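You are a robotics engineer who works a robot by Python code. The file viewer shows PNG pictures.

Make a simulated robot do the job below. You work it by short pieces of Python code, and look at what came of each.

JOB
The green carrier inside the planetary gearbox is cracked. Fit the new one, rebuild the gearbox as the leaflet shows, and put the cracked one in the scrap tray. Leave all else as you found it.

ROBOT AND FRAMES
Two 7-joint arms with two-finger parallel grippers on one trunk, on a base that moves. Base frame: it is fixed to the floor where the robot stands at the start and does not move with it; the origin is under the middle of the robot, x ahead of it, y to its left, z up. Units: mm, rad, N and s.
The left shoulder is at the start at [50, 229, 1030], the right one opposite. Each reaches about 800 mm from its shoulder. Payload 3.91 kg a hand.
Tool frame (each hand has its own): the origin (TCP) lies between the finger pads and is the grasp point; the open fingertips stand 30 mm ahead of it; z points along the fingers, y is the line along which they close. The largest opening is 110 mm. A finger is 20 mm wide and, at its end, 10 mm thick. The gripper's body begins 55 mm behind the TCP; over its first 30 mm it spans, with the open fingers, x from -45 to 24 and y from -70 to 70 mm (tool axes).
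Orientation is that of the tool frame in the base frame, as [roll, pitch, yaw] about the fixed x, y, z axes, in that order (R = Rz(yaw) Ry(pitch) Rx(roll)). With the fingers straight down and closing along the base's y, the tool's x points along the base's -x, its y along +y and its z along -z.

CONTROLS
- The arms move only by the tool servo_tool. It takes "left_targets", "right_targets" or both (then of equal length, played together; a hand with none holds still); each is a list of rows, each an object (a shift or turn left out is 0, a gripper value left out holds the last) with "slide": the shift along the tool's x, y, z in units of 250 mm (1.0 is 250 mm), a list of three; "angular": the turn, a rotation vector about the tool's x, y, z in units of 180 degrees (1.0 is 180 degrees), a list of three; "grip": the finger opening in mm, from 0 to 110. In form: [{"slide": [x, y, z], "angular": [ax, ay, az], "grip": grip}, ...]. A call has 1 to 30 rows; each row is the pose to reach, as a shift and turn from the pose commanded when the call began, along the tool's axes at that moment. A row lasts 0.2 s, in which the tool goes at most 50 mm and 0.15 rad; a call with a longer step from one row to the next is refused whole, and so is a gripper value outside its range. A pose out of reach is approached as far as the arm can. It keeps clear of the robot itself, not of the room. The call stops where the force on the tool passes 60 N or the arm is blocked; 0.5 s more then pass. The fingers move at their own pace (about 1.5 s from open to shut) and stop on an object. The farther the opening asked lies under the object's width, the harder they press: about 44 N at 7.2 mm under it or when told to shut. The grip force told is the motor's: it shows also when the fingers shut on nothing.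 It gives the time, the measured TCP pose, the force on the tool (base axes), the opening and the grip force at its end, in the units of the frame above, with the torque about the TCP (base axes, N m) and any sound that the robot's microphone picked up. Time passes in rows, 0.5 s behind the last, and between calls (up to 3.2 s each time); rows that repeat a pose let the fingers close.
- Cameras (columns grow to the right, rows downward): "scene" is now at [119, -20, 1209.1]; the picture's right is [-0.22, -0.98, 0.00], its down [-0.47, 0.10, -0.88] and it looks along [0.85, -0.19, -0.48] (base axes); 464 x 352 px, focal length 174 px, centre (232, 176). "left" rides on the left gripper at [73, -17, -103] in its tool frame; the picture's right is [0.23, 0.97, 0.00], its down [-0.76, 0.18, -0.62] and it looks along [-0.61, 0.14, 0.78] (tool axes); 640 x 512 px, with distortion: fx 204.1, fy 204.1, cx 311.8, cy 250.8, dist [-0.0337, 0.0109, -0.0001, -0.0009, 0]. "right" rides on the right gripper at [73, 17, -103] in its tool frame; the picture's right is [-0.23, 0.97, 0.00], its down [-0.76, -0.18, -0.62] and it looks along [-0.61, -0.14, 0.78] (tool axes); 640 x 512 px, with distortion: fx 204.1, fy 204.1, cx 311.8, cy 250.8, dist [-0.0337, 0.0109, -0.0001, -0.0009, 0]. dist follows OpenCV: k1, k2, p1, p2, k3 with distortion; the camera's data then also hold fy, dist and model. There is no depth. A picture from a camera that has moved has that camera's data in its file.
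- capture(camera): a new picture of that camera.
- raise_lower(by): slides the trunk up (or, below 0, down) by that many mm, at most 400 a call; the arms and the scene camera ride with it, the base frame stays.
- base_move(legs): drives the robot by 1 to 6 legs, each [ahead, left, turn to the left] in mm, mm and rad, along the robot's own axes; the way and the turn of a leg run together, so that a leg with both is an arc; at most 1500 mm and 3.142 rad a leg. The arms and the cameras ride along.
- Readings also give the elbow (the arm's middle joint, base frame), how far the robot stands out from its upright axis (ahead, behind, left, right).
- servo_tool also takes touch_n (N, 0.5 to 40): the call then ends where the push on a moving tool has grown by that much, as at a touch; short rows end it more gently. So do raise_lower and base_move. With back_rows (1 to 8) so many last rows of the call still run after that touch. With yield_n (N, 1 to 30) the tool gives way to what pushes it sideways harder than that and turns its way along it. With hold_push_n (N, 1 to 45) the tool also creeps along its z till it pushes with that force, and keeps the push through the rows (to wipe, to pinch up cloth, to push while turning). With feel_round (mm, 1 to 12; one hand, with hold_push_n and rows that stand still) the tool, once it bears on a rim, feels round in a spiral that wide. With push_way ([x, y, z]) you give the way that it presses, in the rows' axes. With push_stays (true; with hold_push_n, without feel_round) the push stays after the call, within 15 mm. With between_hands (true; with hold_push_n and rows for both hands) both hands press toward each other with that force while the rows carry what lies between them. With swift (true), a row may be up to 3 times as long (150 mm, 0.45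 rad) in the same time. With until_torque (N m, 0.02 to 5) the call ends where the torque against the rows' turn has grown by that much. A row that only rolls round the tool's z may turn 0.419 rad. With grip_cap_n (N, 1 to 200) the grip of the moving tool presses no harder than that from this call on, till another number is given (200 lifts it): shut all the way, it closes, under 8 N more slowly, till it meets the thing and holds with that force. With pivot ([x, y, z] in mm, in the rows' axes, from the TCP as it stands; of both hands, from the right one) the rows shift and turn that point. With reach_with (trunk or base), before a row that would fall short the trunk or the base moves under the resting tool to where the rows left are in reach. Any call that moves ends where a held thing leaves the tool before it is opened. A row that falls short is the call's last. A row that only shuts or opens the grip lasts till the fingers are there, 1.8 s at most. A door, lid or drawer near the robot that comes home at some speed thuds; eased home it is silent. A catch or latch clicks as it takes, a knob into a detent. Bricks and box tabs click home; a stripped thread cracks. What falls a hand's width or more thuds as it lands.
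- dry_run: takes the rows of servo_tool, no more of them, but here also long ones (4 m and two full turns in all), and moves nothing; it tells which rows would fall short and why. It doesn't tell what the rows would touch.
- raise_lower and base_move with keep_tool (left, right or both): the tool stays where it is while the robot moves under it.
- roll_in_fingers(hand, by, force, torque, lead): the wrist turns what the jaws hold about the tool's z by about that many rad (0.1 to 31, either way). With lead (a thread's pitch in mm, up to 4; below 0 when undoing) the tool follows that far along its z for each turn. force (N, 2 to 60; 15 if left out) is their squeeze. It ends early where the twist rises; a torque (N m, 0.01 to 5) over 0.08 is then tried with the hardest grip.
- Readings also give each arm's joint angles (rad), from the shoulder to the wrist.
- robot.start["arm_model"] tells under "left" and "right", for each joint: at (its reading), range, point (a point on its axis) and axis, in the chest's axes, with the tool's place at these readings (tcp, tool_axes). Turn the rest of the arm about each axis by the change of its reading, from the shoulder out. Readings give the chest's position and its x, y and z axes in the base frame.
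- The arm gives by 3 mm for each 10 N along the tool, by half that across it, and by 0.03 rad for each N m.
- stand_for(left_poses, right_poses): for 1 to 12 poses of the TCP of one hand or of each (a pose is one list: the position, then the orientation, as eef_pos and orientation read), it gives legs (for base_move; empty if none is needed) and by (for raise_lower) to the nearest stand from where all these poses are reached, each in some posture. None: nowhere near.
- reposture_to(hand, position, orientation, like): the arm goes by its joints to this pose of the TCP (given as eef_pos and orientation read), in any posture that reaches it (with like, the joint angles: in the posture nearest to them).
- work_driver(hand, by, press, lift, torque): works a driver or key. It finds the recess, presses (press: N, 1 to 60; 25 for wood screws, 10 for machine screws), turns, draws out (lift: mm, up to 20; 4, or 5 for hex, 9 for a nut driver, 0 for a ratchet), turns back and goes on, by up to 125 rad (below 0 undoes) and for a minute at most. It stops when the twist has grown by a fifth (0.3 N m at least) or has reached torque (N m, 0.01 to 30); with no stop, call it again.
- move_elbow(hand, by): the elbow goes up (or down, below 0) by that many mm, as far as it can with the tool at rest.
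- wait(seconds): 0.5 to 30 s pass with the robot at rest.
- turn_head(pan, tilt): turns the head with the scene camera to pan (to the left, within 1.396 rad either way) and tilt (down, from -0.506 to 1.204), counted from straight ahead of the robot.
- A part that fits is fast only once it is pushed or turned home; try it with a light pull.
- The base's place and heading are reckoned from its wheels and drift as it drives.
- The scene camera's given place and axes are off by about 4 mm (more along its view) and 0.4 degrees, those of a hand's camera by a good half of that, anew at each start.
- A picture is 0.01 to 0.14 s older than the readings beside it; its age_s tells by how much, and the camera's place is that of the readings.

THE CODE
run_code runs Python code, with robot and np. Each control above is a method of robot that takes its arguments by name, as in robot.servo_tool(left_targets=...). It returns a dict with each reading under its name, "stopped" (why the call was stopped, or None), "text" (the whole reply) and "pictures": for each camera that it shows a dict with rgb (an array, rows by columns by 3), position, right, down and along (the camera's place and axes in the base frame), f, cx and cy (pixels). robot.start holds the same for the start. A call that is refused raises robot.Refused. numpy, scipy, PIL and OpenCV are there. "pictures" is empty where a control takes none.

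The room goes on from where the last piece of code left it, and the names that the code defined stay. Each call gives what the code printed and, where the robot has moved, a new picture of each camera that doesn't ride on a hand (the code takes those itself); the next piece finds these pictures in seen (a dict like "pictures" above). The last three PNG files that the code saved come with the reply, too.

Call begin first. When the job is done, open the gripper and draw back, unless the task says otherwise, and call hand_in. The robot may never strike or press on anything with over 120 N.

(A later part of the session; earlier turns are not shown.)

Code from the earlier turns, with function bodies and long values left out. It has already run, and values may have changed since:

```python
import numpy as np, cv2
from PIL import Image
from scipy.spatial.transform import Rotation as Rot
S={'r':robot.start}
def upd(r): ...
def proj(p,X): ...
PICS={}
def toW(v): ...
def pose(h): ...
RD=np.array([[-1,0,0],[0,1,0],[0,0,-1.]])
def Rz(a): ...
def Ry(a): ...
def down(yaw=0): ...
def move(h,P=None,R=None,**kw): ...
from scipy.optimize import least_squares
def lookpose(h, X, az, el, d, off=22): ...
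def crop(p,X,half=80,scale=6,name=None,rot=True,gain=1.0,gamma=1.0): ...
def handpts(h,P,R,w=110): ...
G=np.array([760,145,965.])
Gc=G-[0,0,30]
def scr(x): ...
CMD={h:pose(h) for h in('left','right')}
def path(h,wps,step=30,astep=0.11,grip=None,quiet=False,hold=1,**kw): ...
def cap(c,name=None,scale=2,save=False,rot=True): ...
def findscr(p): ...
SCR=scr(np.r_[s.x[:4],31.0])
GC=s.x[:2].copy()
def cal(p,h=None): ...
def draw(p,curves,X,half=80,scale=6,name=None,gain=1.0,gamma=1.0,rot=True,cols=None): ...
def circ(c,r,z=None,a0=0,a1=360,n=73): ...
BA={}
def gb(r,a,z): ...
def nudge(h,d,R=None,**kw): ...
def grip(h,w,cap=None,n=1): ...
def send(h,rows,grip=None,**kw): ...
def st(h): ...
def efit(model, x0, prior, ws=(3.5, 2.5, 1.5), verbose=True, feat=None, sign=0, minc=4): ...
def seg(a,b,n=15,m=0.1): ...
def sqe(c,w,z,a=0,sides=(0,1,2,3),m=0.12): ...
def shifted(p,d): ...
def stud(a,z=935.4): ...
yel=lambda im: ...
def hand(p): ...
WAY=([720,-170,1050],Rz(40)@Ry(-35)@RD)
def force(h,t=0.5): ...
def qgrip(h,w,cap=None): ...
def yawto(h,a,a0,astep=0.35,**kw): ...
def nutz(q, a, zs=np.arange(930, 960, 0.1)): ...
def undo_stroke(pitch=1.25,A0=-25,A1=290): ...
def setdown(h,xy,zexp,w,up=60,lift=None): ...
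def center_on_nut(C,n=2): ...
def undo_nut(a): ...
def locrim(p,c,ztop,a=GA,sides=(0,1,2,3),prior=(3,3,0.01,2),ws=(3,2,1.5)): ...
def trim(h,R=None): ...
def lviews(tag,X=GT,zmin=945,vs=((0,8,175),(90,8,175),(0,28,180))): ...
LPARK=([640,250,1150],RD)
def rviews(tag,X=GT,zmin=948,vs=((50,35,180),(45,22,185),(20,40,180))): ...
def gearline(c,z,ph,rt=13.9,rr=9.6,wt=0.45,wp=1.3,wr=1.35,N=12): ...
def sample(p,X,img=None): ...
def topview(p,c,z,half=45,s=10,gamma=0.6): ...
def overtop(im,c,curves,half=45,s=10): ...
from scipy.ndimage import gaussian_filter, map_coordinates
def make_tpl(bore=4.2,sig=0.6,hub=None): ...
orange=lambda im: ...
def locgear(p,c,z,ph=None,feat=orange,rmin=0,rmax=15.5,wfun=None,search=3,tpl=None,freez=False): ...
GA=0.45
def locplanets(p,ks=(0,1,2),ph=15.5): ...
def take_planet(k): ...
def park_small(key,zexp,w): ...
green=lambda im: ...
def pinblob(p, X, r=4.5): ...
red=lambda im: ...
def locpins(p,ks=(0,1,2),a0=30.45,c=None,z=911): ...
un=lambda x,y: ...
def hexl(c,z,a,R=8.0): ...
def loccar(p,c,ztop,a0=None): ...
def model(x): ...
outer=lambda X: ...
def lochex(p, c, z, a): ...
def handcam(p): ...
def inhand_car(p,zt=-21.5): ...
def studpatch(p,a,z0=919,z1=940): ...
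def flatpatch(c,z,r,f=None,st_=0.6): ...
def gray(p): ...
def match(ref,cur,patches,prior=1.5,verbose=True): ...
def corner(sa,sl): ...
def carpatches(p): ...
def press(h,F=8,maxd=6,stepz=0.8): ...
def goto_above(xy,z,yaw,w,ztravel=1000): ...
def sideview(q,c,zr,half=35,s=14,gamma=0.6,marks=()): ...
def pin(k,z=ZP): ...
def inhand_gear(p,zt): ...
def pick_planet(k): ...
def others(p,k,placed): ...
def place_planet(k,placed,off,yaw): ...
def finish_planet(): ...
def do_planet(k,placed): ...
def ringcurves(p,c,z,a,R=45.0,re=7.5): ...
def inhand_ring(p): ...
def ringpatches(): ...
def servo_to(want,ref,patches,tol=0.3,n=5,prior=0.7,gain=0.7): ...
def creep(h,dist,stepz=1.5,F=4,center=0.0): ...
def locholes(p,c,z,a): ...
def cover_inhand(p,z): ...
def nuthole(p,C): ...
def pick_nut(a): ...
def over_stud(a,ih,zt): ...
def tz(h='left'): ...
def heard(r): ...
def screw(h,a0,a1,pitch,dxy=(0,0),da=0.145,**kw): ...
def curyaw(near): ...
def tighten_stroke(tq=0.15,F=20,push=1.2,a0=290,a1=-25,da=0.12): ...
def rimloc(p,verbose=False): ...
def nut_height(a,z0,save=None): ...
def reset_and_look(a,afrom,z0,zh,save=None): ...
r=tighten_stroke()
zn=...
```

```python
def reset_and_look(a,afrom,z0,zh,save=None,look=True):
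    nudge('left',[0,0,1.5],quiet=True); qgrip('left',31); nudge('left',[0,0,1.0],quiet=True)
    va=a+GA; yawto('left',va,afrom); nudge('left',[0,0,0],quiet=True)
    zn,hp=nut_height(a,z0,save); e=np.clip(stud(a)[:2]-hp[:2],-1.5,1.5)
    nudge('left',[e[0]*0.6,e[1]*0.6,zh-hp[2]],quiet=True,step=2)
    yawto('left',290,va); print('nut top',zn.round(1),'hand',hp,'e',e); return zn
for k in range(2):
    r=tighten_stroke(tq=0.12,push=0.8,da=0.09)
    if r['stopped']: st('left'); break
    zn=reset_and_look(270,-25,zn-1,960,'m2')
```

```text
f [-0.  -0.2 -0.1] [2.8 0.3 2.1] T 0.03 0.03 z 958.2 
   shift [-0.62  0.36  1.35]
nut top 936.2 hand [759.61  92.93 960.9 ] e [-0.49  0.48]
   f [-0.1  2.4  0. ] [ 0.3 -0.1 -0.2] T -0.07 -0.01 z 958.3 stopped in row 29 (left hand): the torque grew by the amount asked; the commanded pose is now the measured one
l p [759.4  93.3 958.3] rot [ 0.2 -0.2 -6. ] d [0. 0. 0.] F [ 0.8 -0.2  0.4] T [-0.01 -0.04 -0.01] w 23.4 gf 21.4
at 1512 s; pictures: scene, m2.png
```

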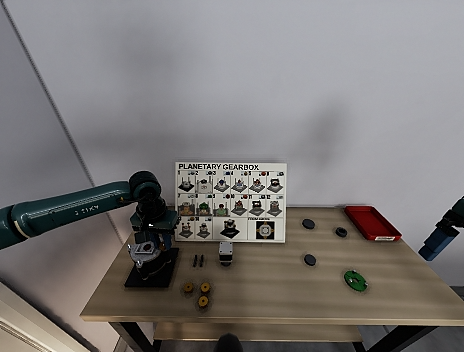

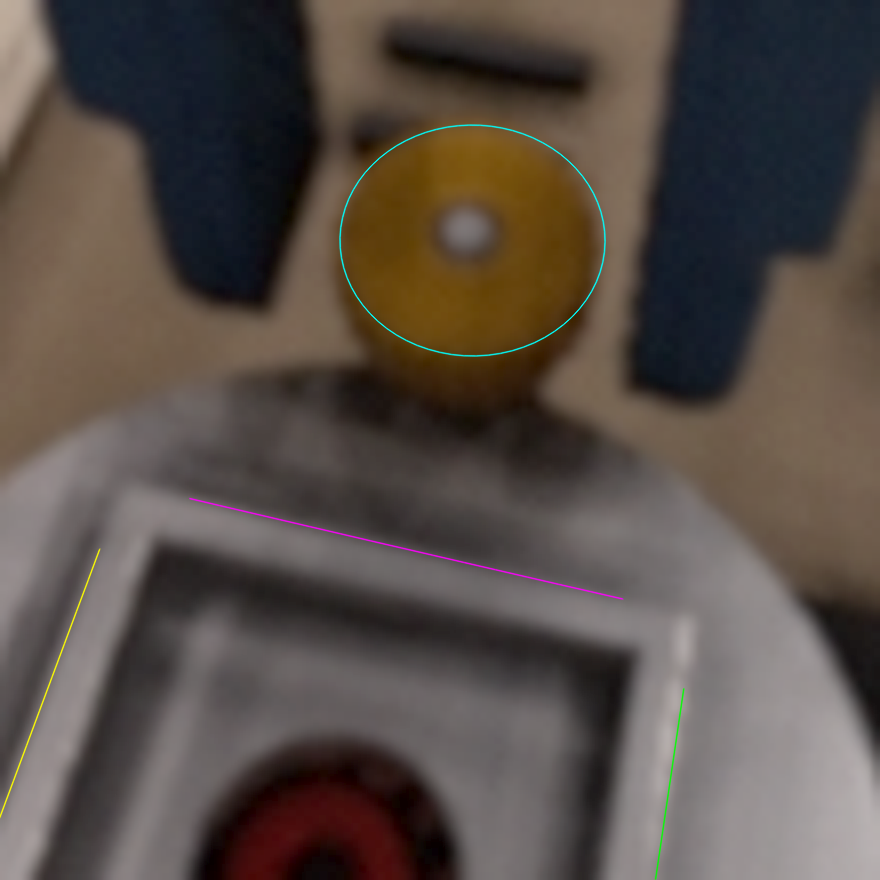

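```python
def mtz(n=3):
    v=[]
    for i in range(n): upd(robot.wait(seconds=0.5)); v.append(tz())
    return np.mean(v)
def snug(T=0.2,maxdeg=14,stepd=1.0):
    tot=0
    while tot<maxdeg:
        r=move('left',None,Rz(-stepd)@CMD['left'][1],quiet=True); tot+=stepd; t=mtz(2)
        print('   turned',tot,'yaw',round(curyaw(0),1),'T',round(t,3),heard(r) or '')
        if t>T: break
    return t
snug()
```

```text
turned 1.0 yaw -6.9 T 0.065 
   turned 2.0 yaw -7.8 T 0.065 
   turned 3.0 yaw -9.0 T 0.065 
   turned 4.0 yaw -9.8 T 0.075 
   turned 5.0 yaw -10.9 T 0.085 
   turned 6.0 yaw -12.0 T 0.08 
   turned 7.0 yaw -12.9 T 0.055 
   turned 8.0 yaw -13.8 T 0.065 
   turned 9.0 yaw -15.0 T 0.075 
   turned 10.0 yaw -16.0 T 0.075 
   turned 11.0 yaw -16.9 T 0.08 
   turned 12.0 yaw -18.0 T 0.08 
   turned 13.0 yaw -18.9 T 0.055 
   turned 14.0 yaw -19.8 T 0.07
at 1533 s; pictures: scene
```

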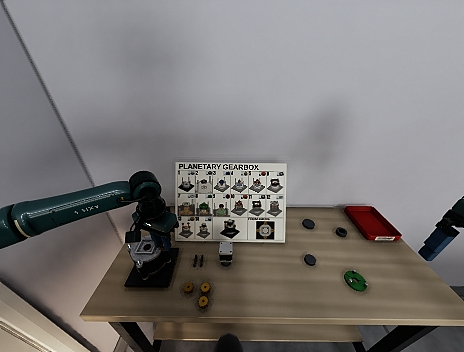

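```python
zn=reset_and_look(270,-20,935.5,960,'m2')
qgrip('left',0,20); print(force('left'),mtz())
def snug(a,T=0.2,maxdeg=180,stepd=15.0,tq=0.2):
    tot=0
    while tot<maxdeg and a-stepd>-30:
        r=screw('left',a,a-stepd,0.6,da=0.03,until_torque=tq); t0=tz(); tot+=stepd; a-=stepd; t=mtz(2)
        print('   turned',tot,'yaw',round(curyaw(a),1),'T',t0,round(t,3),'F',toW(S['r']['left_force']).round(1),r['stopped'] or '')
        if r['stopped']: a=curyaw(a); break
        if t>T: break
    return a
ya=snug(290)
```

```text
shift [-1.01  0.46  0.08]
nut top 933.1 hand [757.47  94.22 960.94] e [ 1.5  -0.81]
[ 0.1  -0.09  0.21] 0.03333333333333333
   turned 15.0 yaw 275.3 T 0.19 0.085 F [-0.1  0.7  0. ] 
   turned 30.0 yaw 260.2 T 0.18 0.095 F [-0.2  2.6 -1.1] 
   turned 45.0 yaw 245.3 T 0.23 0.085 F [-0.  -2.4 -0.3] 
   turned 60.0 yaw 230.2 T 0.22 0.095 F [-0.2  0.1  0.1] 
   turned 75.0 yaw 215.2 T 0.11 0.04 F [0.  2.8 0. ] 
   turned 90.0 yaw 202.2 T 0.0 -0.04 F [0.1 0.2 0.1] stopped in row 9 (left hand): the torque grew by the amount asked; the commanded pose is now the measured one
at 1571 s; pictures: scene, m2.png
```

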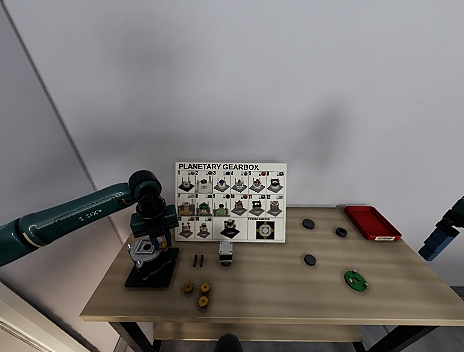

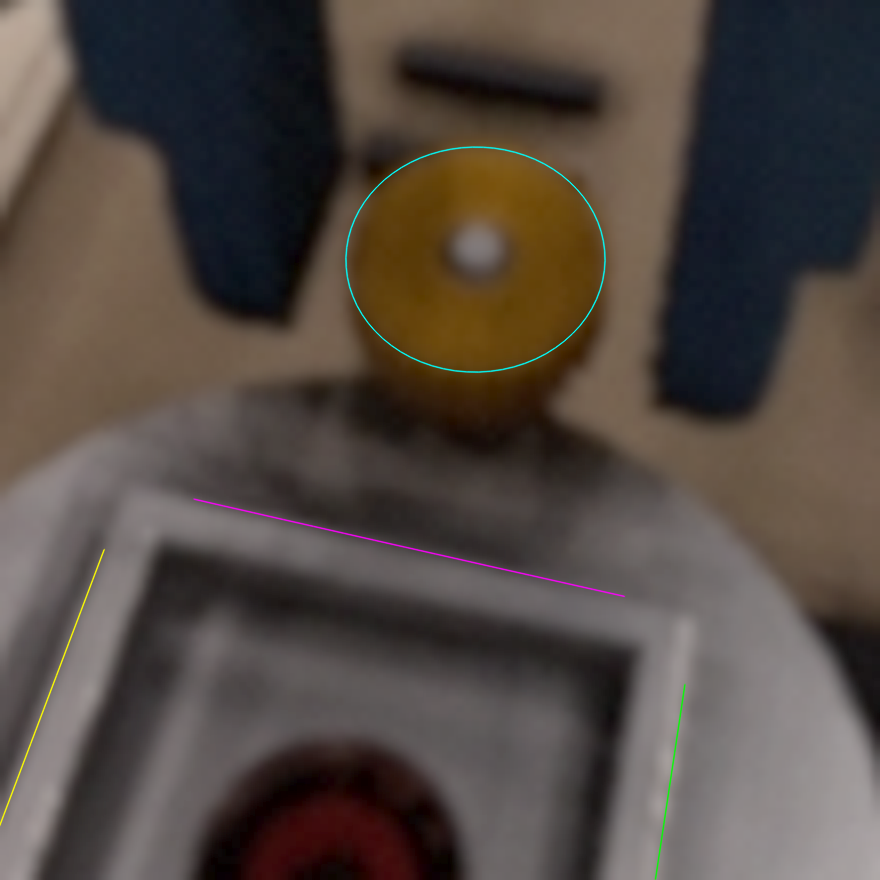

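```python
def leave_nut(a,ya):
    nudge('left',[0,0,0.8],quiet=True); qgrip('left',34); nudge('left',[0,0,40],step=6,quiet=True); yawto('left',0,ya,astep=0.25)
leave_nut(270,ya)
def start_nut(a):
    ih,zt=pick_nut(a); want=over_stud(a,ih,zt)
    f=creep('left',20,1.25,3.0,center=0.12)
    p=cal(cap('left','t')); q=rimloc(p); top=hand(q)[2]+zt; print('nut top',top,want-hand(q)[:2]); crop(q,stud(a),40,10,'m',gamma=0.7)
    return top
top=start_nut(90)
```

```text
nut [653.81 -35.24] [653.43 -35.23   2.87] [-1.85  2.15] [655.28 -37.37 880.22]
nut [654.2  -34.04] [653.74 -34.1    2.86] [ 0.03 -0.39] [653.71 -33.71 870.12]
before closing [-0.3   0.73] -22.324242878007
l p [653.4 -35.2 856.6] rot [-0.1  0.4  0.1] d [-0.  -1.7 -1.6] F [-0.4 -0.5 -0.1] T [ 0.01  0.04 -0.02] w 23.8 gf 16.9 
in hand [-0.28 -0.1   2.83]
   hand [758.35 196.86 977.85] err [-0.04  0.84]
   hand [758.25 196.76 976.6 ] err [0.06 0.94]
   hand [758.41 197.67 976.09] err [-0.1   0.02]
   z 975.0 cmd 976.4 [ 0.4 -0.1 -0.3] [-0.04 -0.07  0.  ] 
   z 974.7 cmd 975.2 [ 0.2  0.2 -0.7] [-0.02  0.01  0.01] 
   z 973.7 cmd 973.9 [-0.2 -1.   0.9] [-0.03 -0.05 -0.01] 
   z 973.3 cmd 972.7 [-2.2 -0.9  2.4] [-0.   0.1  0. ] 
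   z 970.0 cmd 971.4 [-0.1 -0.1 -0.3] [ 0.    0.01 -0.02] 
   z 970.4 cmd 970.2 [-2.2 -0.5  0.6] [-0.06  0.08  0.  ] 
   z 969.8 cmd 968.9 [-0.6 -0.  -0.3] [-0.03  0.02  0.  ] 
   z 965.9 cmd 967.7 [-0.4 -0.1 -0.5] [-0.01  0.03 -0.02] 
   z 965.3 cmd 966.4 [-0.  -0.3 -0.5] [-0.02 -0.03 -0.01] 
   z 965.6 cmd 965.2 [-0.3 -0.2 -0.2] [-0.01  0.05  0.01] 
   z 962.2 cmd 963.9 [-0.4 -0.3 -0.4] [-0.01  0.07  0.  ] 
   z 962.3 cmd 962.7 [-1.3 -2.3  0.2] [0.   0.04 0.05] 
   z 962.3 cmd 961.4 [-0.8 -0.9  4.3] [-0.03  0.08  0.01] 
nut top 939.5683330932867 [-0.01  0.19]
at 1614 s; pictures: scene, m.png
```

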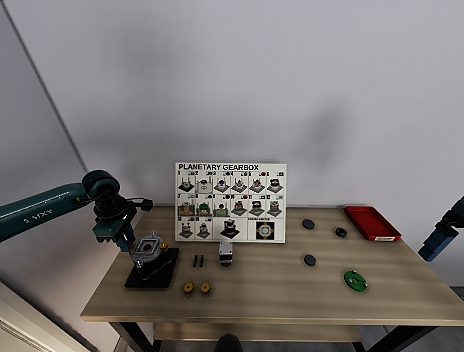

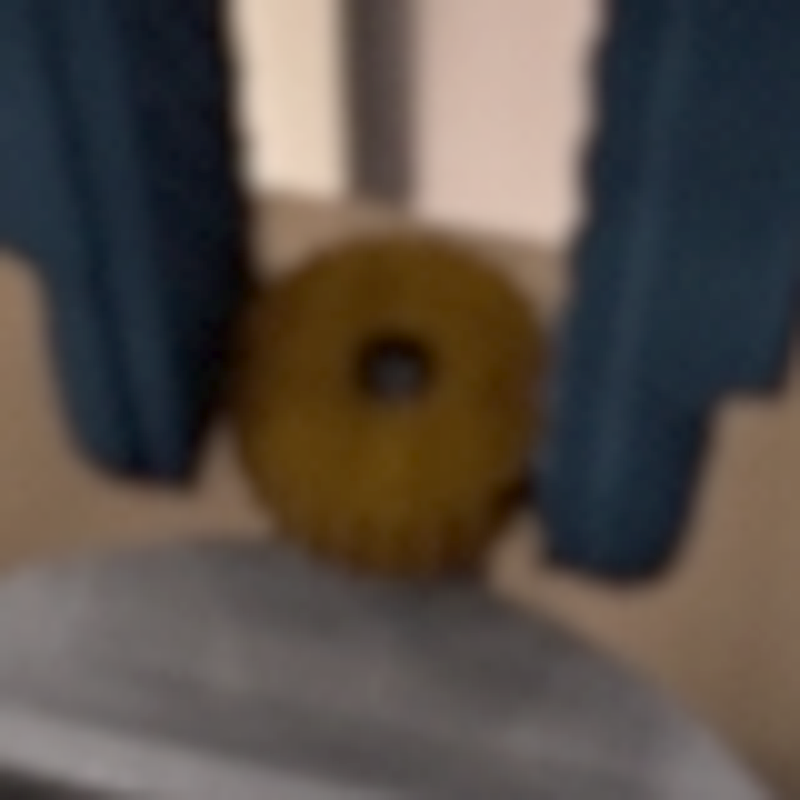

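```python
def reset2(a,afrom,zh):
    nudge('left',[0,0,1.5],quiet=True); qgrip('left',31); nudge('left',[0,0,1.0],quiet=True)
    va=a+GA; yawto('left',va,afrom); nudge('left',[0,0,0],quiet=True)
    p=cal(cap('left','t')); q=rimloc(p); hp=hand(q); e=np.clip(stud(a)[:2]-hp[:2],-1.5,1.5)
    nudge('left',[e[0]*0.6,e[1]*0.6,zh-hp[2]],quiet=True,step=2)
    yawto('left',290,va); return q
def run_down(a):
    turns=0; ya=a+GA
    if a>0:
        r=screw('left',ya,-25,1.0,until_torque=0.16,da=0.12); y2=curyaw(-25 if not r['stopped'] else (ya-25)/2); turns+=(ya-y2)/360; ya=y2; print('turns',turns,r['stopped'] or '')
    for k in range(8):
        reset2(a,ya,max(960.2,963.5-turns))
        qgrip('left',0,20); nudge('left',[0,0,-1.2 if turns<1.5 else -0.6],quiet=True); f0=force('left')
        r=screw('left',290,-25,1.0,until_torque=0.14,da=0.11); t=tz()
        ya=curyaw(132); turns+=(290-ya)/360
        print('turns',round(turns,2),'f',f0.round(1),toW(S['r']['left_force']).round(1),'T',t,'z',pose('left')[0][2],r['stopped'] or '')
        if r['stopped'] and turns>3.5: break
        if turns>5.2: break
    if ya<30:
        reset2(a,ya,960.0); qgrip('left',0,20); ya=290
    Ts=[]
    for k in range(3):
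        r=screw('left',ya,ya-15,0.0,da=0.03); ya-=15; Ts.append(tz()); print('   T',tz(),'w',S['r']['left_gripper_width'],heard(r) or '')
    return ya,Ts
ya,Ts=run_down(90)
```

```text
turns 0.31994010422096364 
turns 1.19 f [-0.3 -2.5  2. ] [ 1.2 -0.   1.3] T 0.04 z 961.0 
turns 2.07 f [0.5 0.2 2.2] [2.6 1.6 2.8] T 0.01 z 962.6 
turns 2.94 f [ 0.3 -0.2  0. ] [0.9 0.5 0.3] T 0.01 z 958.6 
turns 3.82 f [ 0.4  0.  -0. ] [ 0.5 -2.9 -0.8] T 0.13 z 958.0 
turns 3.85 f [-0.1 -0.3  0.1] [ 0.4 -0.6 -0.4] T -0.13 z 957.9 stopped in row 3 (left hand): the torque grew by the amount asked; the commanded pose is now the measured one
   T 0.13 w 23.7 
   T 0.15 w 23.7 
   T 0.18 w 23.7
at 1717 s; pictures: scene
```

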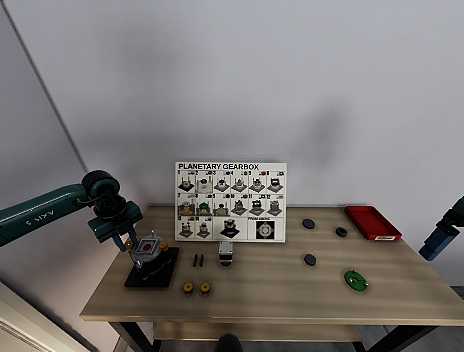

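```python
for k in range(5):
    r=screw('left',ya,ya-12,0.0,da=0.03); ya-=12; t=tz(); w=S['r']['left_gripper_width']; r2=upd(robot.wait(seconds=0.5)); print('   yaw',round(curyaw(ya),1),'T',t,tz(),'w',w,'gf',S['r']['left_finger_force'],'F',toW(S['r']['left_force']).round(1),heard(r)+heard(r2) or '')
    if t>0.27: break
```

```text
yaw 220.4 T 0.14 0.09 w 23.7 gf 20.3 F [-2.1 -0.7  0.6] 
   yaw 208.2 T 0.23 0.12 w 23.7 gf 20.3 F [-0.9  0.8  0.3] 
   yaw 196.2 T 0.12 0.05 w 23.7 gf 20.3 F [-0.4  0.   0.1] 
   yaw 184.4 T 0.25 0.21 w 23.5 gf 20.5 F [-0.2 -1.1 -0.1] 
   yaw 172.1 T 0.12 0.12 w 24.1 gf 22.2 F [-0.9  0.1  2.5]
at 1729 s; pictures: scene
```

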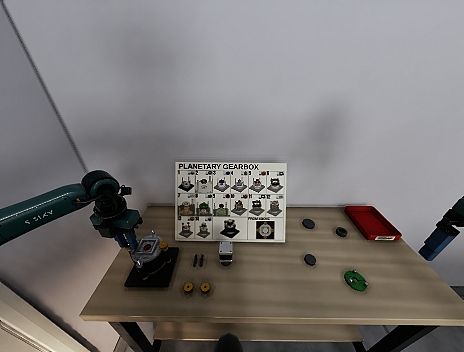

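```python
leave_nut(90,ya)
top=start_nut(180)
```

```text
nut [689.77  15.7 ] [689.84  15.72   2.85] [-2.22 -0.1 ] [692.06  15.82 880.7 ]
nut [689.34  15.51] [689.4   15.5    2.85] [-0.66 -0.18] [690.05  15.69 870.3 ]
before closing [-0.57  0.1 ] -24.200271185009342
l p [690.3  15.1 859.3] rot [ 0.1 -0.1 -0. ] d [0.7 0.3 1.3] F [0.9 0.7 0.1] T [-0.01 -0.01 -0.02] w 23.4 gf 16.4 
in hand [-0.62  0.    2.88]
   hand [706.54 146.38 983.46] err [-0.44 -1.39]
   hand [706.7  145.4  977.47] err [-0.59 -0.4 ]
   hand [706.56 145.38 977.53] err [-0.45 -0.38]
   hand [705.5  145.31 977.52] err [ 0.6  -0.32]
   hand [706.43 144.39 977.24] err [-0.33  0.61]
   z 974.8 cmd 974.6 [-0.4  0.3 -0.1] [-0.01  0.02  0.01] 
   z 974.4 cmd 973.3 [-0.   0.7  1.7] [0.05 0.02 0.01] 
   z 971.2 cmd 972.1 [-0.1  0.  -0.9] [ 0.01 -0.   -0.01] 
   z 970.9 cmd 970.8 [-0.2  0.2 -0.2] [-0.03 -0.    0.03] 
   z 970.0 cmd 969.6 [-0.6  0.2 -0.2] [-0.01  0.01  0.  ] 
   z 969.3 cmd 968.3 [ 0.5  0.1 -0.2] [-0.01 -0.02 -0.01] 
   z 966.5 cmd 967.1 [ 0.2  0.2 -0.5] [-0.02  0.01  0.  ] 
   z 966.2 cmd 965.8 [-0.2 -0.  -0.2] [0.01 0.03 0.01] 
   z 966.2 cmd 964.6 [ 0.3 -0.   0.1] [-0.03 -0.   -0.01] 
   z 964.8 cmd 963.3 [-0.2  0.4 -0.4] [0.02 0.03 0.  ] 
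   z 963.7 cmd 962.1 [-0.5  1.   0.2] [ 0.02  0.03 -0.02] 
   z 963.7 cmd 960.8 [-0.7  2.5  2.6] [0.06 0.   0.  ] 
   z 963.7 cmd 959.6 [-1.   0.3  5. ] [0.07 0.01 0.01] 
nut top 940.3981263433219 [-0.2  -0.59]
at 1770 s; pictures: scene, m.png
```

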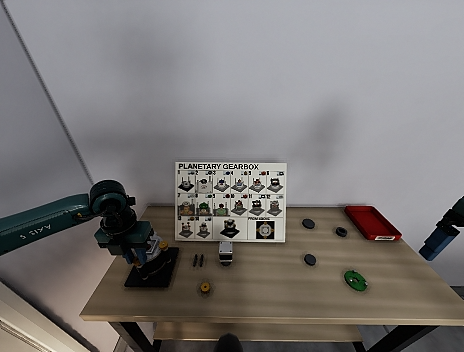

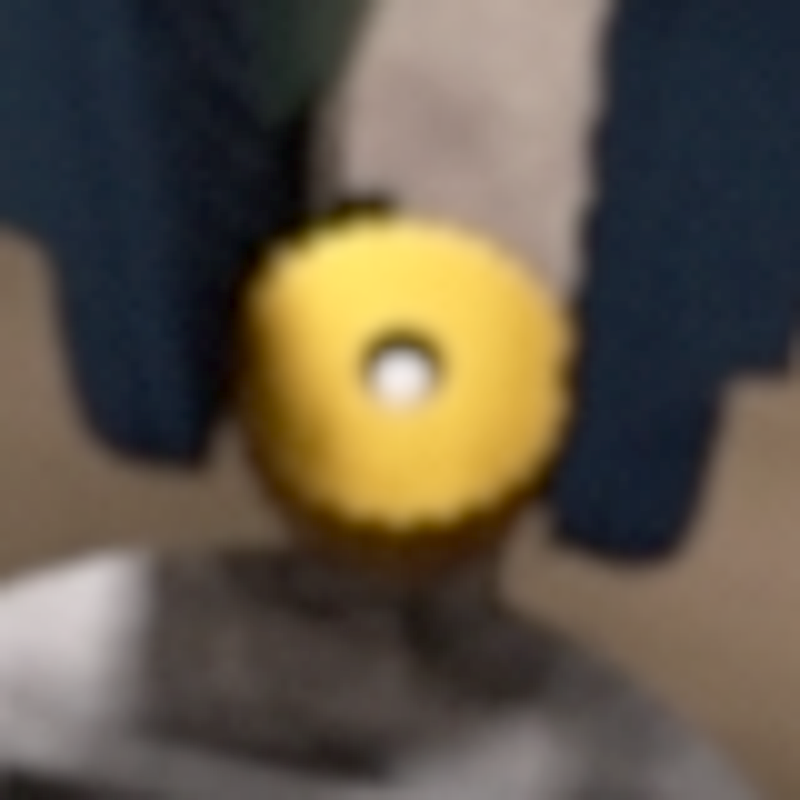

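```python
def final_snug(a,ya,n=8):
    if ya<80:
        reset2(a,ya,960.0); qgrip('left',0,20); ya=290
    upd(robot.wait(seconds=0.5)); w0=S['r']['left_gripper_width']
    for k in range(n):
        r=screw('left',ya,ya-12,0.0,da=0.03); ya-=12; t=tz(); w=S['r']['left_gripper_width']; print('   yaw',round(curyaw(ya),1),'T',t,'w',w,'gf',S['r']['left_finger_force'],heard(r) or '')
        if t>0.27 or abs(w-w0)>0.25: break
    return ya
ya,Ts=run_down(180); ya=final_snug(180,ya)
```

```text
turns 0.5696217943347798 
turns 1.44 f [ 0.1 -0.   3.1] [0.4 0.4 3. ] T 0.02 z 961.0 
turns 2.32 f [-0.2  0.1  2.6] [ 3.  -0.3  3.5] T 0.0 z 961.1 
turns 3.19 f [ 0.5 -0.2  0.1] [-1.1  0.5 -0.2] T 0.02 z 959.2 
turns 4.07 f [ 0.1 -0.3 -0.3] [0.4 2.2 0.3] T 0.07 z 958.7 
turns 4.19 f [2.5 0.2 2. ] [ 0.7  0.4 -0.1] T -0.1 z 958.6 stopped in row 8 (left hand): the torque grew by the amount asked; the commanded pose is now the measured one
   T 0.11 w 23.4 
   T 0.19 w 23.5 
   T 0.2 w 23.5 
   yaw 187.9 T 0.25 w 23.5 gf 19.8 
   yaw 175.8 T 0.17 w 24.0 gf 21.1
at 1887 s; pictures: scene
```

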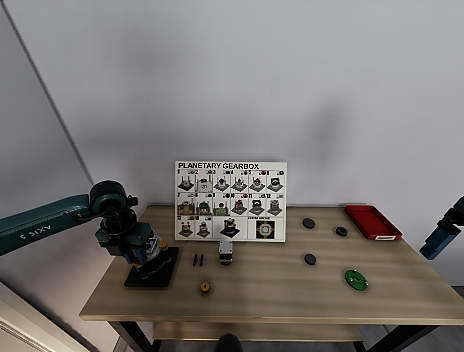

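```python
leave_nut(180,ya)
top=start_nut(0)
```

```text
nut [689.8  -34.79] [689.84 -34.87   2.86] [-2.07 -0.01] [691.91 -34.86 881.76]
nut [690.03 -34.43] [689.98 -34.46   2.87] [-0.98 -0.15] [690.97 -34.31 871.57]
before closing [-0.7  -0.25] -23.824945424345515
before closing [0.19 0.12] -23.911323782862837
l p [689.3 -35.1 857.9] rot [-0.1 -0.1 -0.1] d [0.5 0.  1.2] F [-0.7 -0.3  0.9] T [ 0.01 -0.    0.  ] w 23.7 gf 21.2 
in hand [ 0.65 -0.05  2.84]
   hand [809.46 146.18 982.77] err [ 0.61 -0.37]
   hand [810.43 146.26 978.  ] err [-0.36 -0.45]
   hand [809.44 146.34 977.83] err [ 0.63 -0.53]
   hand [810.54 144.97 978.51] err [-0.47  0.84]
   hand [810.58 145.9  978.64] err [-0.51 -0.09]
   z 976.1 cmd 974.7 [-0.3 -0.  -0.4] [0.   0.01 0.01] 
   z 973.8 cmd 973.5 [-0.1 -0.4  0.7] [ 0.01  0.02 -0.02] 
   z 973.5 cmd 972.2 [-2.3  0.1  2.8] [-0.02  0.13 -0.01] 
   z 971.4 cmd 971.0 [-2.4  0.1  0.1] [-0.01  0.12 -0.02] 
   z 970.2 cmd 969.7 [-0.2 -0.2 -0.4] [-0.    0.02  0.03] 
   z 970.0 cmd 968.5 [-0.3  0.  -0.3] [ 0.02  0.03 -0.01] 
   z 967.9 cmd 967.2 [-0.4 -1.1 -0.1] [-0.09  0.   -0.04] 
   z 966.7 cmd 966.0 [-0.7 -1.   0.1] [0.02 0.06 0.  ] 
   z 966.1 cmd 964.7 [-2.1 -0.4  0.5] [-0.01  0.07 -0.01] 
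   z 962.7 cmd 963.5 [-1.7 -0.5 -0.9] [-0.03  0.05 -0.02] 
   z 962.7 cmd 962.2 [-0.2  0.2  2. ] [-0.   -0.01  0.03] 
   z 962.7 cmd 961.0 [-0.4 -1.7  3.9] [ 0.02 -0.01 -0.02] 
nut top 940.800250139854 [0.61 0.04]
at 1927 s; pictures: scene, m.png
```

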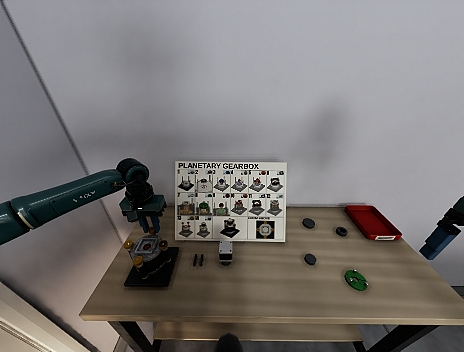

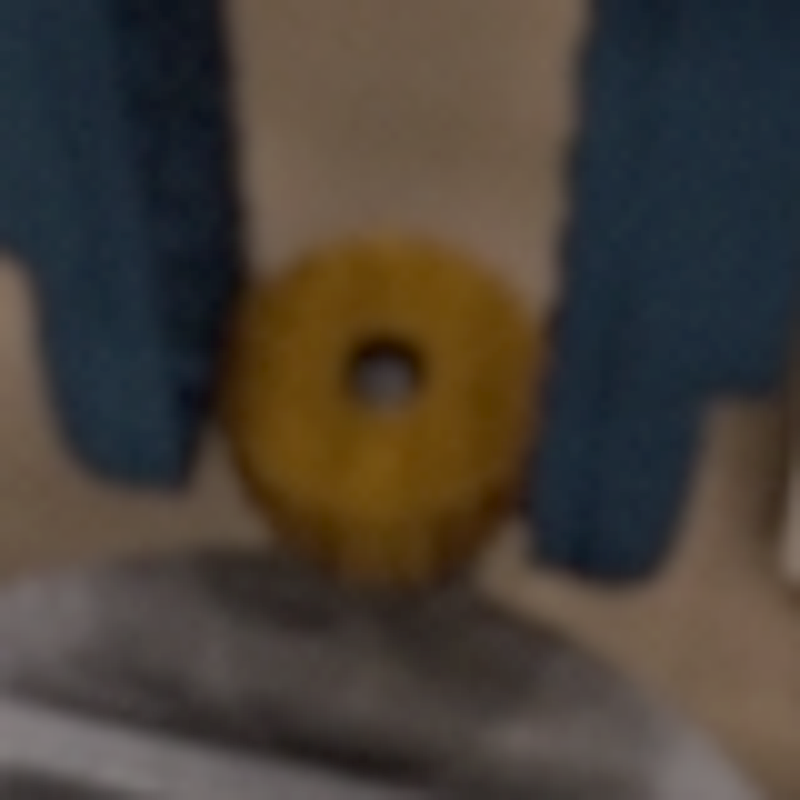

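```python
ya,Ts=run_down(0); ya=final_snug(0,ya)
```

```text
turns 0.88 f [-0.1  0.1  2.4] [ 0.6 -0.4  0. ] T 0.0 z 960.8 
turns 1.75 f [-0.4  0.2  2. ] [ 0.4 -0.2  2.9] T 0.06 z 959.1 
turns 2.62 f [-0.   0.1  2.2] [0.  0.5 0.2] T 0.03 z 960.9 
turns 3.5 f [-2.8  0.6  2.4] [-0.8 -0.1  2.7] T 0.04 z 958.5 
turns 4.21 f [-0.2 -0.6  0.2] [-0.3  0.2 -0.1] T -0.12 z 957.3 stopped in row 16 (left hand): the torque grew by the amount asked; the commanded pose is now the measured one
   T 0.24 w 23.7 
   T 0.2 w 23.7 
   T 0.1 w 23.8 
   yaw 278.9 T 0.21 w 23.6 gf 20.7 
   yaw 266.7 T 0.18 w 24.1 gf 22.2
at 2056 s; pictures: scene
```

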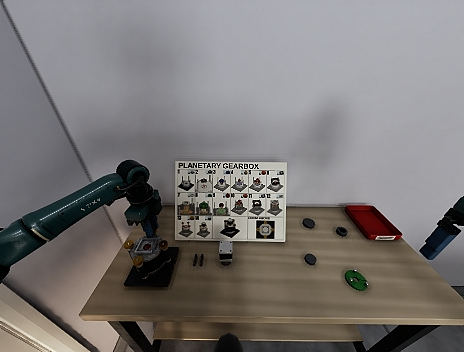

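```python
leave_nut(0,ya)
C=stud(270)
move('left',[C[0],C[1],1000],down(0),grip=40,quiet=True); yawto('left',270+GA,0,astep=0.25)
move('left',[C[0],C[1],972],step=8,quiet=True); trim('left')
for k in range(2):
    p=cal(cap('left','t')); q=rimloc(p); e=C[:2]-hand(q)[:2]; print(hand(q),e); assert np.linalg.norm(e)<6
    nudge('left',[e[0]*0.8,e[1]*0.8,0],quiet=True)
qgrip('left',32); r=nudge('left',[0,0,959.8-hand(q)[2]],step=2,touch_n=4)
qgrip('left',0,20); ya=final_snug(270,270+GA,n=5)
leave_nut(270,ya)
```

```text
[759.02  94.89 972.46] [ 0.1  -1.48]
[759.05  93.86 972.46] [ 0.08 -0.45]
l p [759.9  92.7 959.3] rot [  0.2  -0.1 -89.8] d [ 0.6  0.8 -0. ] F [ 0.5  0.5 -0.3] T [-0.01 -0.01  0.01] w 31.6 gf 0.0 
   yaw 258.8 T 0.16 w 24.3 gf 18.1
at 2086 s; pictures: scene
```

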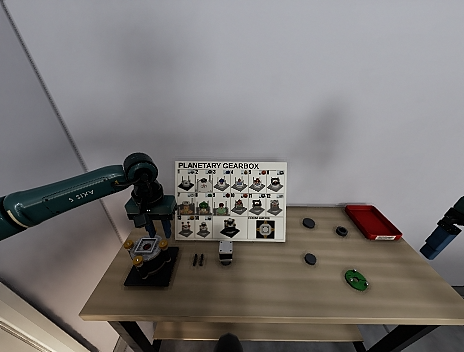

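```python
def locmotor(p,c,z,a=0.5,freez=False):
    global SCR
    keep=SCR; SCR=scr([c[0],c[1],z,a,31.0]); o=findscr(p); SCR=keep
    s=least_squares(lambda x:np.r_[(proj(p,scr([*x,31.0]))-o).ravel()/0.12,(x[2]-z)/(3 if freez else 0.5)],[c[0],c[1],z,a]); return s.x
goto_above((780.3,-93.3),935,GA,62)
c=(780.3,-93.3)
for dz in(-20,None):
    p=cal(cap('left','t')); m=locmotor(p,c,894.6); c=m[:2]; e=m[:2]-hand(p)[:2]; print(m,e,hand(p)); assert np.linalg.norm(e)<6
    nudge('left',[e[0]*0.85,e[1]*0.85,0],down(m[3]),quiet=True)
    r=nudge('left',[0,0,dz if dz else m[2]+4.2-hand(p)[2]],step=3,touch_n=4); assert not r['stopped']
grip('left',0,cap=35)
r=nudge('left',[0,0,25],step=2,touch_n=8); assert not r['stopped']
goto_above(GC,1000,GA,None,ztravel=1040)
p=cal(cap('left','motor_h'))
for n in('motor_grasp','motor_h'): print(n,locmotor(handcam(cal(PICS[n])),(0,0),-4.2,0,True))
crop(handcam(p),[0,0,-40],110,5,'m',gamma=0.6);
```

```text
[781.72 -92.73 894.76   0.26] [ 0.91 -0.41] [780.81 -92.32 935.33]
l p [782.4 -94.2 915.4] rot [0.1 0.1 0.3] d [ 1.3 -0.6  0.4] F [-0.3  0.1  0.7] T [-0.02  0.01  0.02] w 61.6 gf 0.0 
[781.04 -93.58 895.6    0.29] [-1.78  0.32] [782.82 -93.9  915.33]
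l p [779.7 -93.9 899.3] rot [0.2 0.1 0.3] d [ 0.1 -0.5 -0.2] F [ 0.3 -0.4 -0.1] T [ 0.02 -0.01  0.  ] w 61.6 gf 0.1 
l p [779.7 -93.8 899.2] rot [-0.   0.1  0.4] d [ 0.2 -0.4 -0.3] F [-0.5 -0.8 -0.7] T [-0.02  0.01  0.01] w 41.9 gf 34.8 
l p [780.6 -91.9 924. ] rot [-0.   0.1  0.4] d [ 1.   1.5 -0.5] F [ 0.2 -0.9 -3.5] T [ 0.    0.   -0.01] w 41.9 gf 34.4 
motor_grasp [-0.72 -0.03 -4.1  -0.27]
motor_h [ 0.2  -0.07 -4.1   0.09]
at 2105 s; pictures: scene, m.png
```

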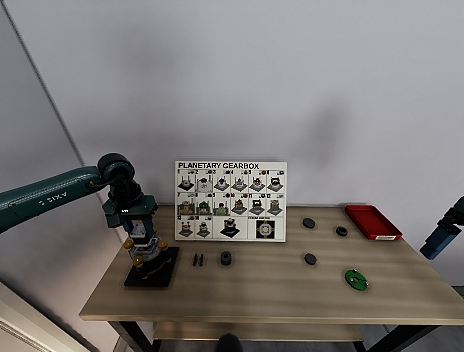

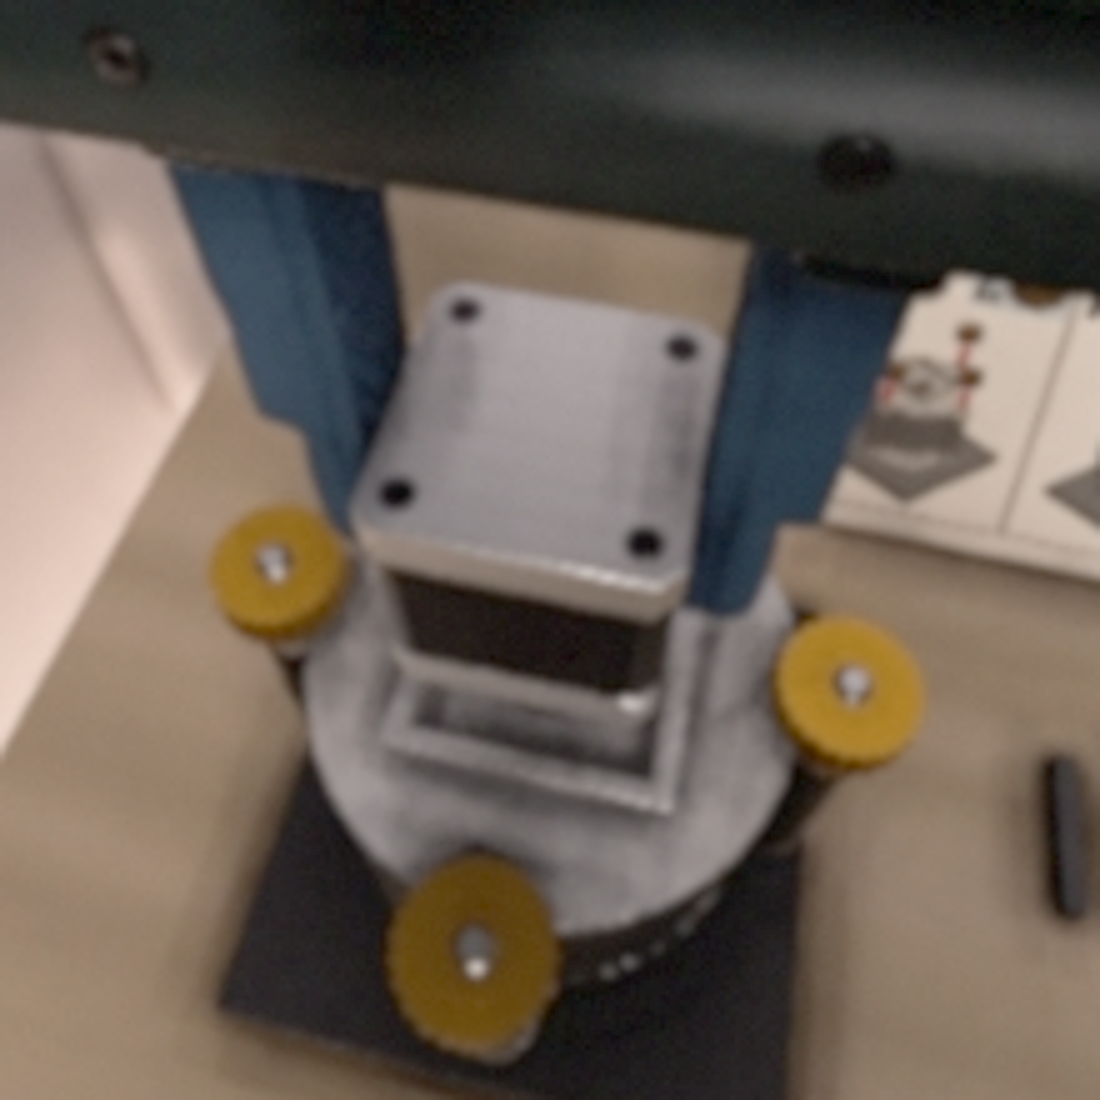

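```python
refM=cal(PICS['motor_grasp']); refM=shifted(refM,np.array([GC[0]+0.72,GC[1]+0.03,972.7])-hand(refM))
MPAT=[flatpatch(stud(a),935.4,14,(lambda X,a=a: (X[:,:2]-stud(a)[:2])@np.array([np.cos(np.radians(a)),np.sin(np.radians(a))])>-7)) for a in(90,180,270)]+[corner(-1,1),corner(-1,-1)]
wantM=GC-np.array([0.2,-0.07])
nudge('left',[0,0,-11],step=3,quiet=True)
match(refM,cal(cap('left','t')),MPAT,prior=0.6)
q=servo_to(wantM,refM,MPAT,prior=0.6)
f=creep('left',20,1.0,1.5,center=0.12)
p=cal(cap('left','t')); q=match(refM,p,MPAT,prior=0.6); print(hand(q)); crop(handcam(p),[0,0,-40],110,5,'m',gamma=0.6);
```

```text
match d [ 0.81 -0.4  -0.53] ncc [0.95 0.96 0.94 1.   1.  ]
   hand [759.74 146.76 987.8 ] err [-1.22 -1.28]
   hand [758.66 144.8  987.33] err [-0.14  0.68]
   hand [757.9  145.93 987.85] err [ 0.62 -0.45]
   hand [757.9  145.92 987.97] err [ 0.62 -0.44]
   hand [759.16 144.93 987.65] err [-0.64  0.55]
   z 986.9 cmd 988.0 [ 0.5  0.3 -3.8] [-0.   -0.01 -0.04] 
   z 985.2 cmd 987.0 [ 0.2 -0.2 -3.4] [0.02 0.   0.  ] 
   z 983.1 cmd 986.0 [-0.   0.3 -3.7] [0.   0.01 0.01] 
   z 984.1 cmd 985.0 [ 0.3  0.1 -4.1] [0.01 0.02 0.03] 
   z 983.4 cmd 984.0 [ 0.1  0.1 -3.8] [ 0.   -0.03  0.02] 
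   z 979.9 cmd 983.0 [-0.4 -0.3 -3.5] [0.02 0.   0.01] 
   z 980.9 cmd 982.0 [ 0.6 -0.3 -3.5] [-0.03 -0.01 -0.02] 
   z 979.2 cmd 981.0 [-0.1 -0.1 -3.4] [ 0.02 -0.04 -0.03] 
   z 978.4 cmd 980.0 [ 0.2 -0.  -3.7] [ 0.02 -0.01 -0.05] 
   z 976.1 cmd 979.0 [-0.   0.9 -4. ] [ 0.03  0.01 -0.02] 
   z 976.0 cmd 978.0 [ 0.5 -0.1 -3.3] [0.02 0.03 0.02] 
   z 976.3 cmd 977.0 [-0.2  0.3 -4.1] [-0.01 -0.02 -0.01] 
   z 975.9 cmd 976.0 [-0.2 -0.2 -3.6] [ 0.    0.01 -0.02] 
   z 973.2 cmd 975.0 [ 0.  -0.5 -3.7] [ 0.01 -0.01  0.02] 
   z 973.1 cmd 974.0 [-2.4 -0.4 -3.3] [-0.03  0.1  -0.07] 
   z 973.4 cmd 973.0 [-0.6  0.4 -0.4] [0.03 0.06 0.03] 
   z 973.4 cmd 972.0 [0.1 0.2 2.6] [0.11 0.05 0.01] 
match d [ 0.55  0.73 -0.68] ncc [1.   0.97 0.98 1.   1.  ]
[759.17 144.8  972.62]
at 2127 s; pictures: scene, m.png
```

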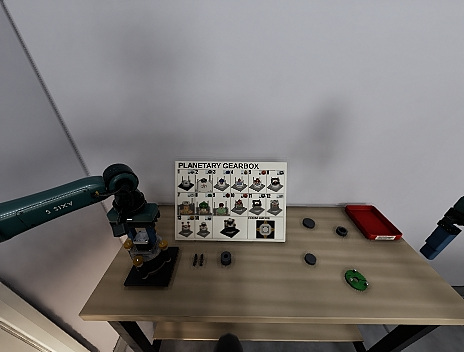

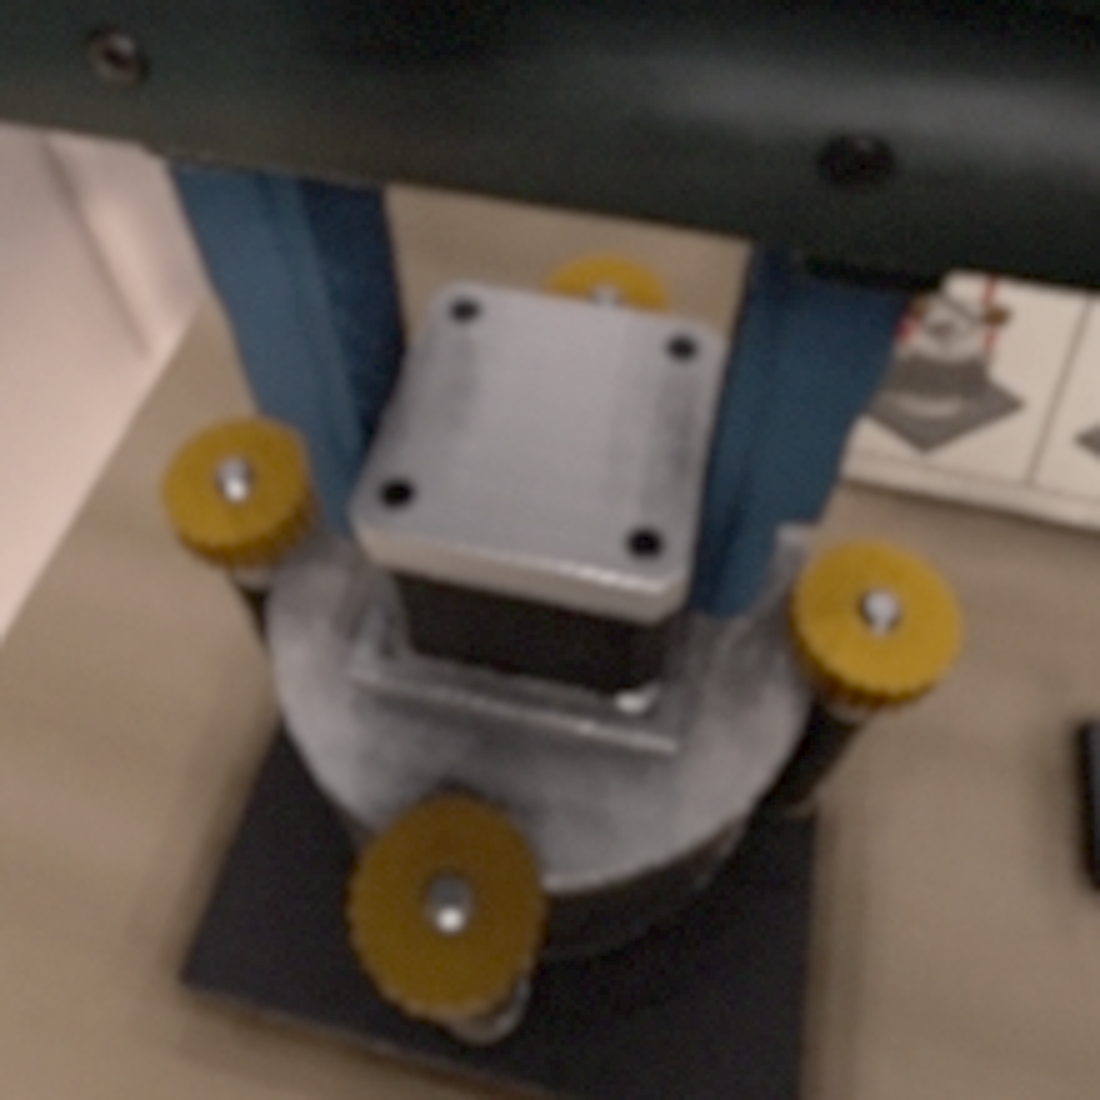

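```python
def stepz(dz):
    r=nudge('left',[0,0,dz],quiet=True); h=heard(r); r2=upd(robot.wait(seconds=0.6)); f=toW(r2['left_mean force']); h+=heard(r2)
    print('   z',pose('left')[0][2],'cmd',round(CMD['left'][0][2],1),f.round(1),h or ''); return f,h
for k in range(9):
    f,h=stepz(-1.0)
    if h or f[2]>20: break
p=cal(cap('left','t')); q=match(refM,p,MPAT,prior=0.6); print(hand(q),locmotor(handcam(p),(0,0),-4.2,0,True))
```

```text
z 973.5 cmd 971.0 [-0.6  0.7  4.6] ['heard: snap']
match d [ 0.53  0.77 -0.7 ] ncc [1.   0.96 0.98 1.   1.  ]
[758.91 145.11 972.7 ] [ 0.17 -0.07 -4.04  0.06]
at 2128 s; pictures: scene
```

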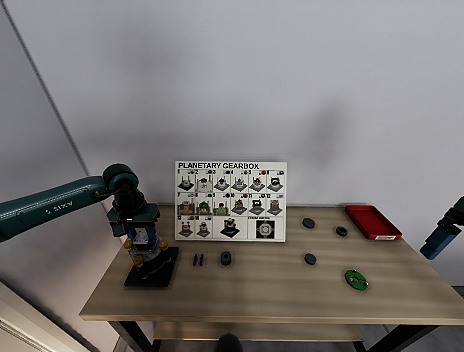

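```python
for k in range(10):
    f,h=stepz(0.7)
    if h or f[2]<-5.2: break
p=cal(cap('left','t')); q=match(refM,p,MPAT,prior=0.6); print(hand(q))
if not h:
    for k in range(10):
        f,h=stepz(-0.8)
        if f[2]>0.5: break
    grip('left',62); nudge('left',[0,0,45],step=5)
    p=cal(cap('left','final_l')); print(locmotor(p,GC,968.6))
    Image.fromarray(np.hstack([np.array(crop(cal(PICS[n]),gb(0,0,940),90,4,gamma=0.7)) for n in('t0','final_l')])).save('m.png')
```

```text
z 973.5 cmd 971.7 [-0.8  1.   4.4] 
   z 973.5 cmd 972.4 [-2.   0.   2.3] 
   z 973.5 cmd 973.1 [-2.5 -0.5  0.6] 
   z 973.5 cmd 973.8 [-2.4 -0.2 -2. ] 
   z 973.5 cmd 974.5 [-2.4 -0.7 -4.2] 
   z 973.5 cmd 975.2 [-0.3 -1.1 -5.5] 
match d [ 0.55  0.78 -0.69] ncc [1.   0.95 0.98 1.   1.  ]
[758.93 145.12 972.7 ]
   z 973.5 cmd 974.4 [-0.6 -0.8 -5.5] 
   z 973.5 cmd 973.6 [-0.8 -0.7 -3.1] 
   z 973.5 cmd 972.8 [-0.2 -0.5 -0.3] 
   z 973.5 cmd 972.0 [0.8 2.3 0.2] 
   z 973.5 cmd 971.2 [-0.2  2.6  2.6] 
l p [757.9 144.6 973.5] rot [ 0.  -0.1  0.5] d [-0.2  0.6  2.3] F [-0.7  0.2  0.7] T [ 0.01 -0.01 -0.01] w 61.9 gf 0.1 
l p [ 758.2  143.6 1013.3] rot [ 0.  -0.1  0.5] d [ 0.1 -0.4 -2.9] F [-0.5  0.8  0. ] T [-0.03 -0.    0.02] w 61.9 gf 0.0 
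[758.38 144.35 968.35   0.5 ]
at 2144 s; pictures: scene, m.png
```

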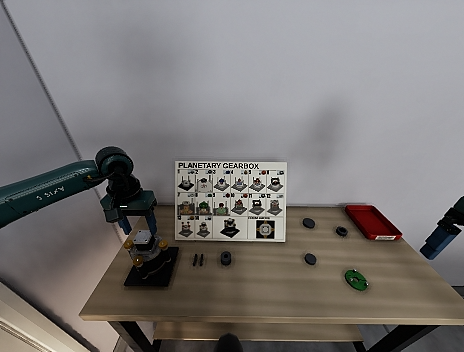

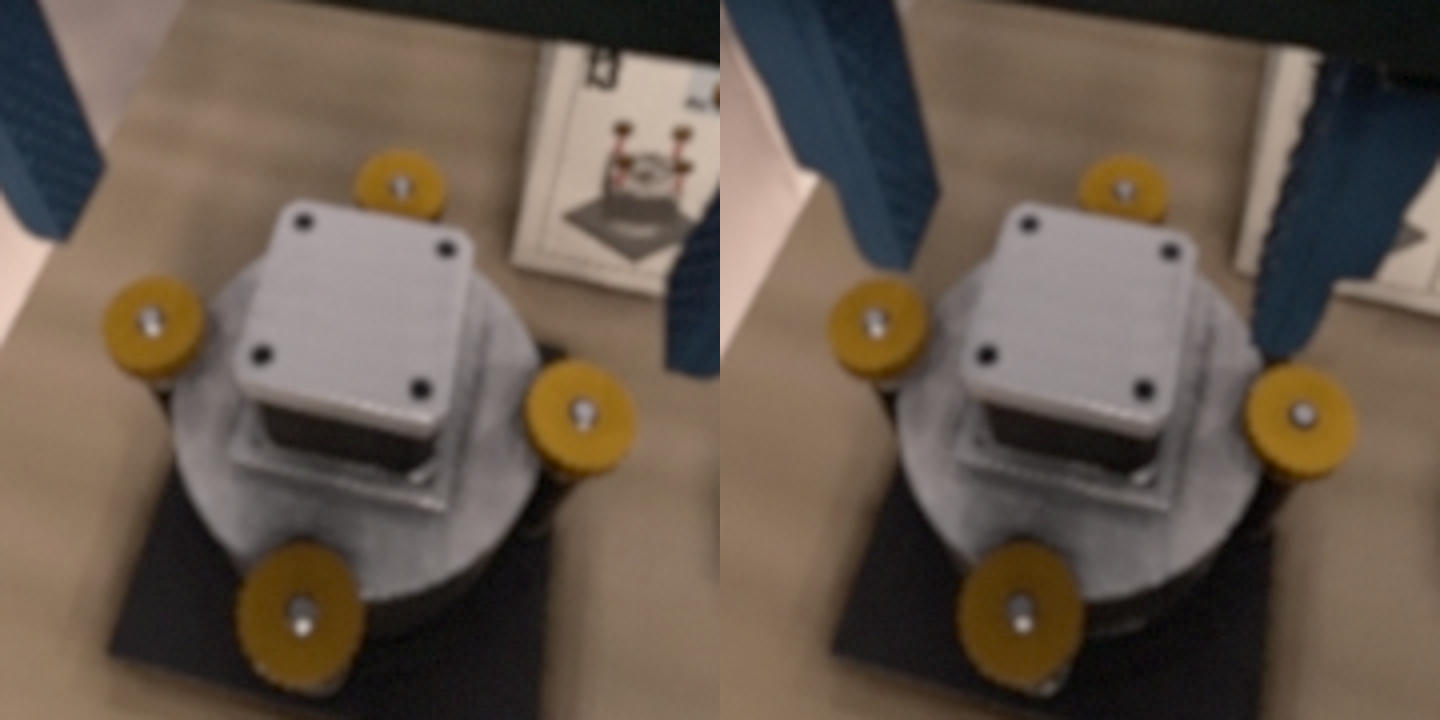

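```python
path('left',[([750,150,1080],RD),LPARK],grip=110,quiet=True)
ims=[]
path('right',[([700,-350,1080],RD),WAY],quiet=True)
for az,el in((68,84),(48,82)):
    P,R=lookpose('right',gb(0,0,925),az,el,265,off=17); print(P.round(),handpts('right',P,R)[:,2].min().round())
    r=move('right',P,R); q=cal(cap('right','fin%d'%az)); ims.append(np.array(crop(q,gb(0,0,915),68,6,gamma=0.6)))
Image.fromarray(np.hstack(ims)).save('m.png')
P,R=lookpose('right',G,75,55,200); 
path('right',[([720,20,1040],Rz(60)@Ry(-40)@RD),(P,R)],quiet=True); q=cal(cap('right','fin2'))
Image.fromarray(np.hstack([np.array(crop(k,Gc,90,4,gamma=0.6)) for k in(BA['gr1'],q)])).save('m2.png')
```

```text
[722.   9. 980.] 928.0
r p [719.3   8.  975.8] rot [  0.6 -66.9  67.7] d [-2.7 -1.1 -3.9] F [-0.2  0.5  0.3] T [-0.01 -0.02  0.02] w 110.2 gf 0.1 
[679.  31. 985.] 937.0
!! off the commanded pose [ 17.42 -10.38  -5.31]
r p [696.3  20.9 979.2] rot [ -0.2 -65.9  57.4] d [0. 0. 0.] F [0.1 0.8 0.5] T [ 0.01  0.01 -0.02] w 110.2 gf 0.1 ['right hand out of reach, approached as far as the arm can: row 3 (row 3: joint 5, 7 at its end (1 is at the shoulder); short by 10.0 mm and 0.07 rad)']
at 2155 s; pictures: scene, m.png, m2.png
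```

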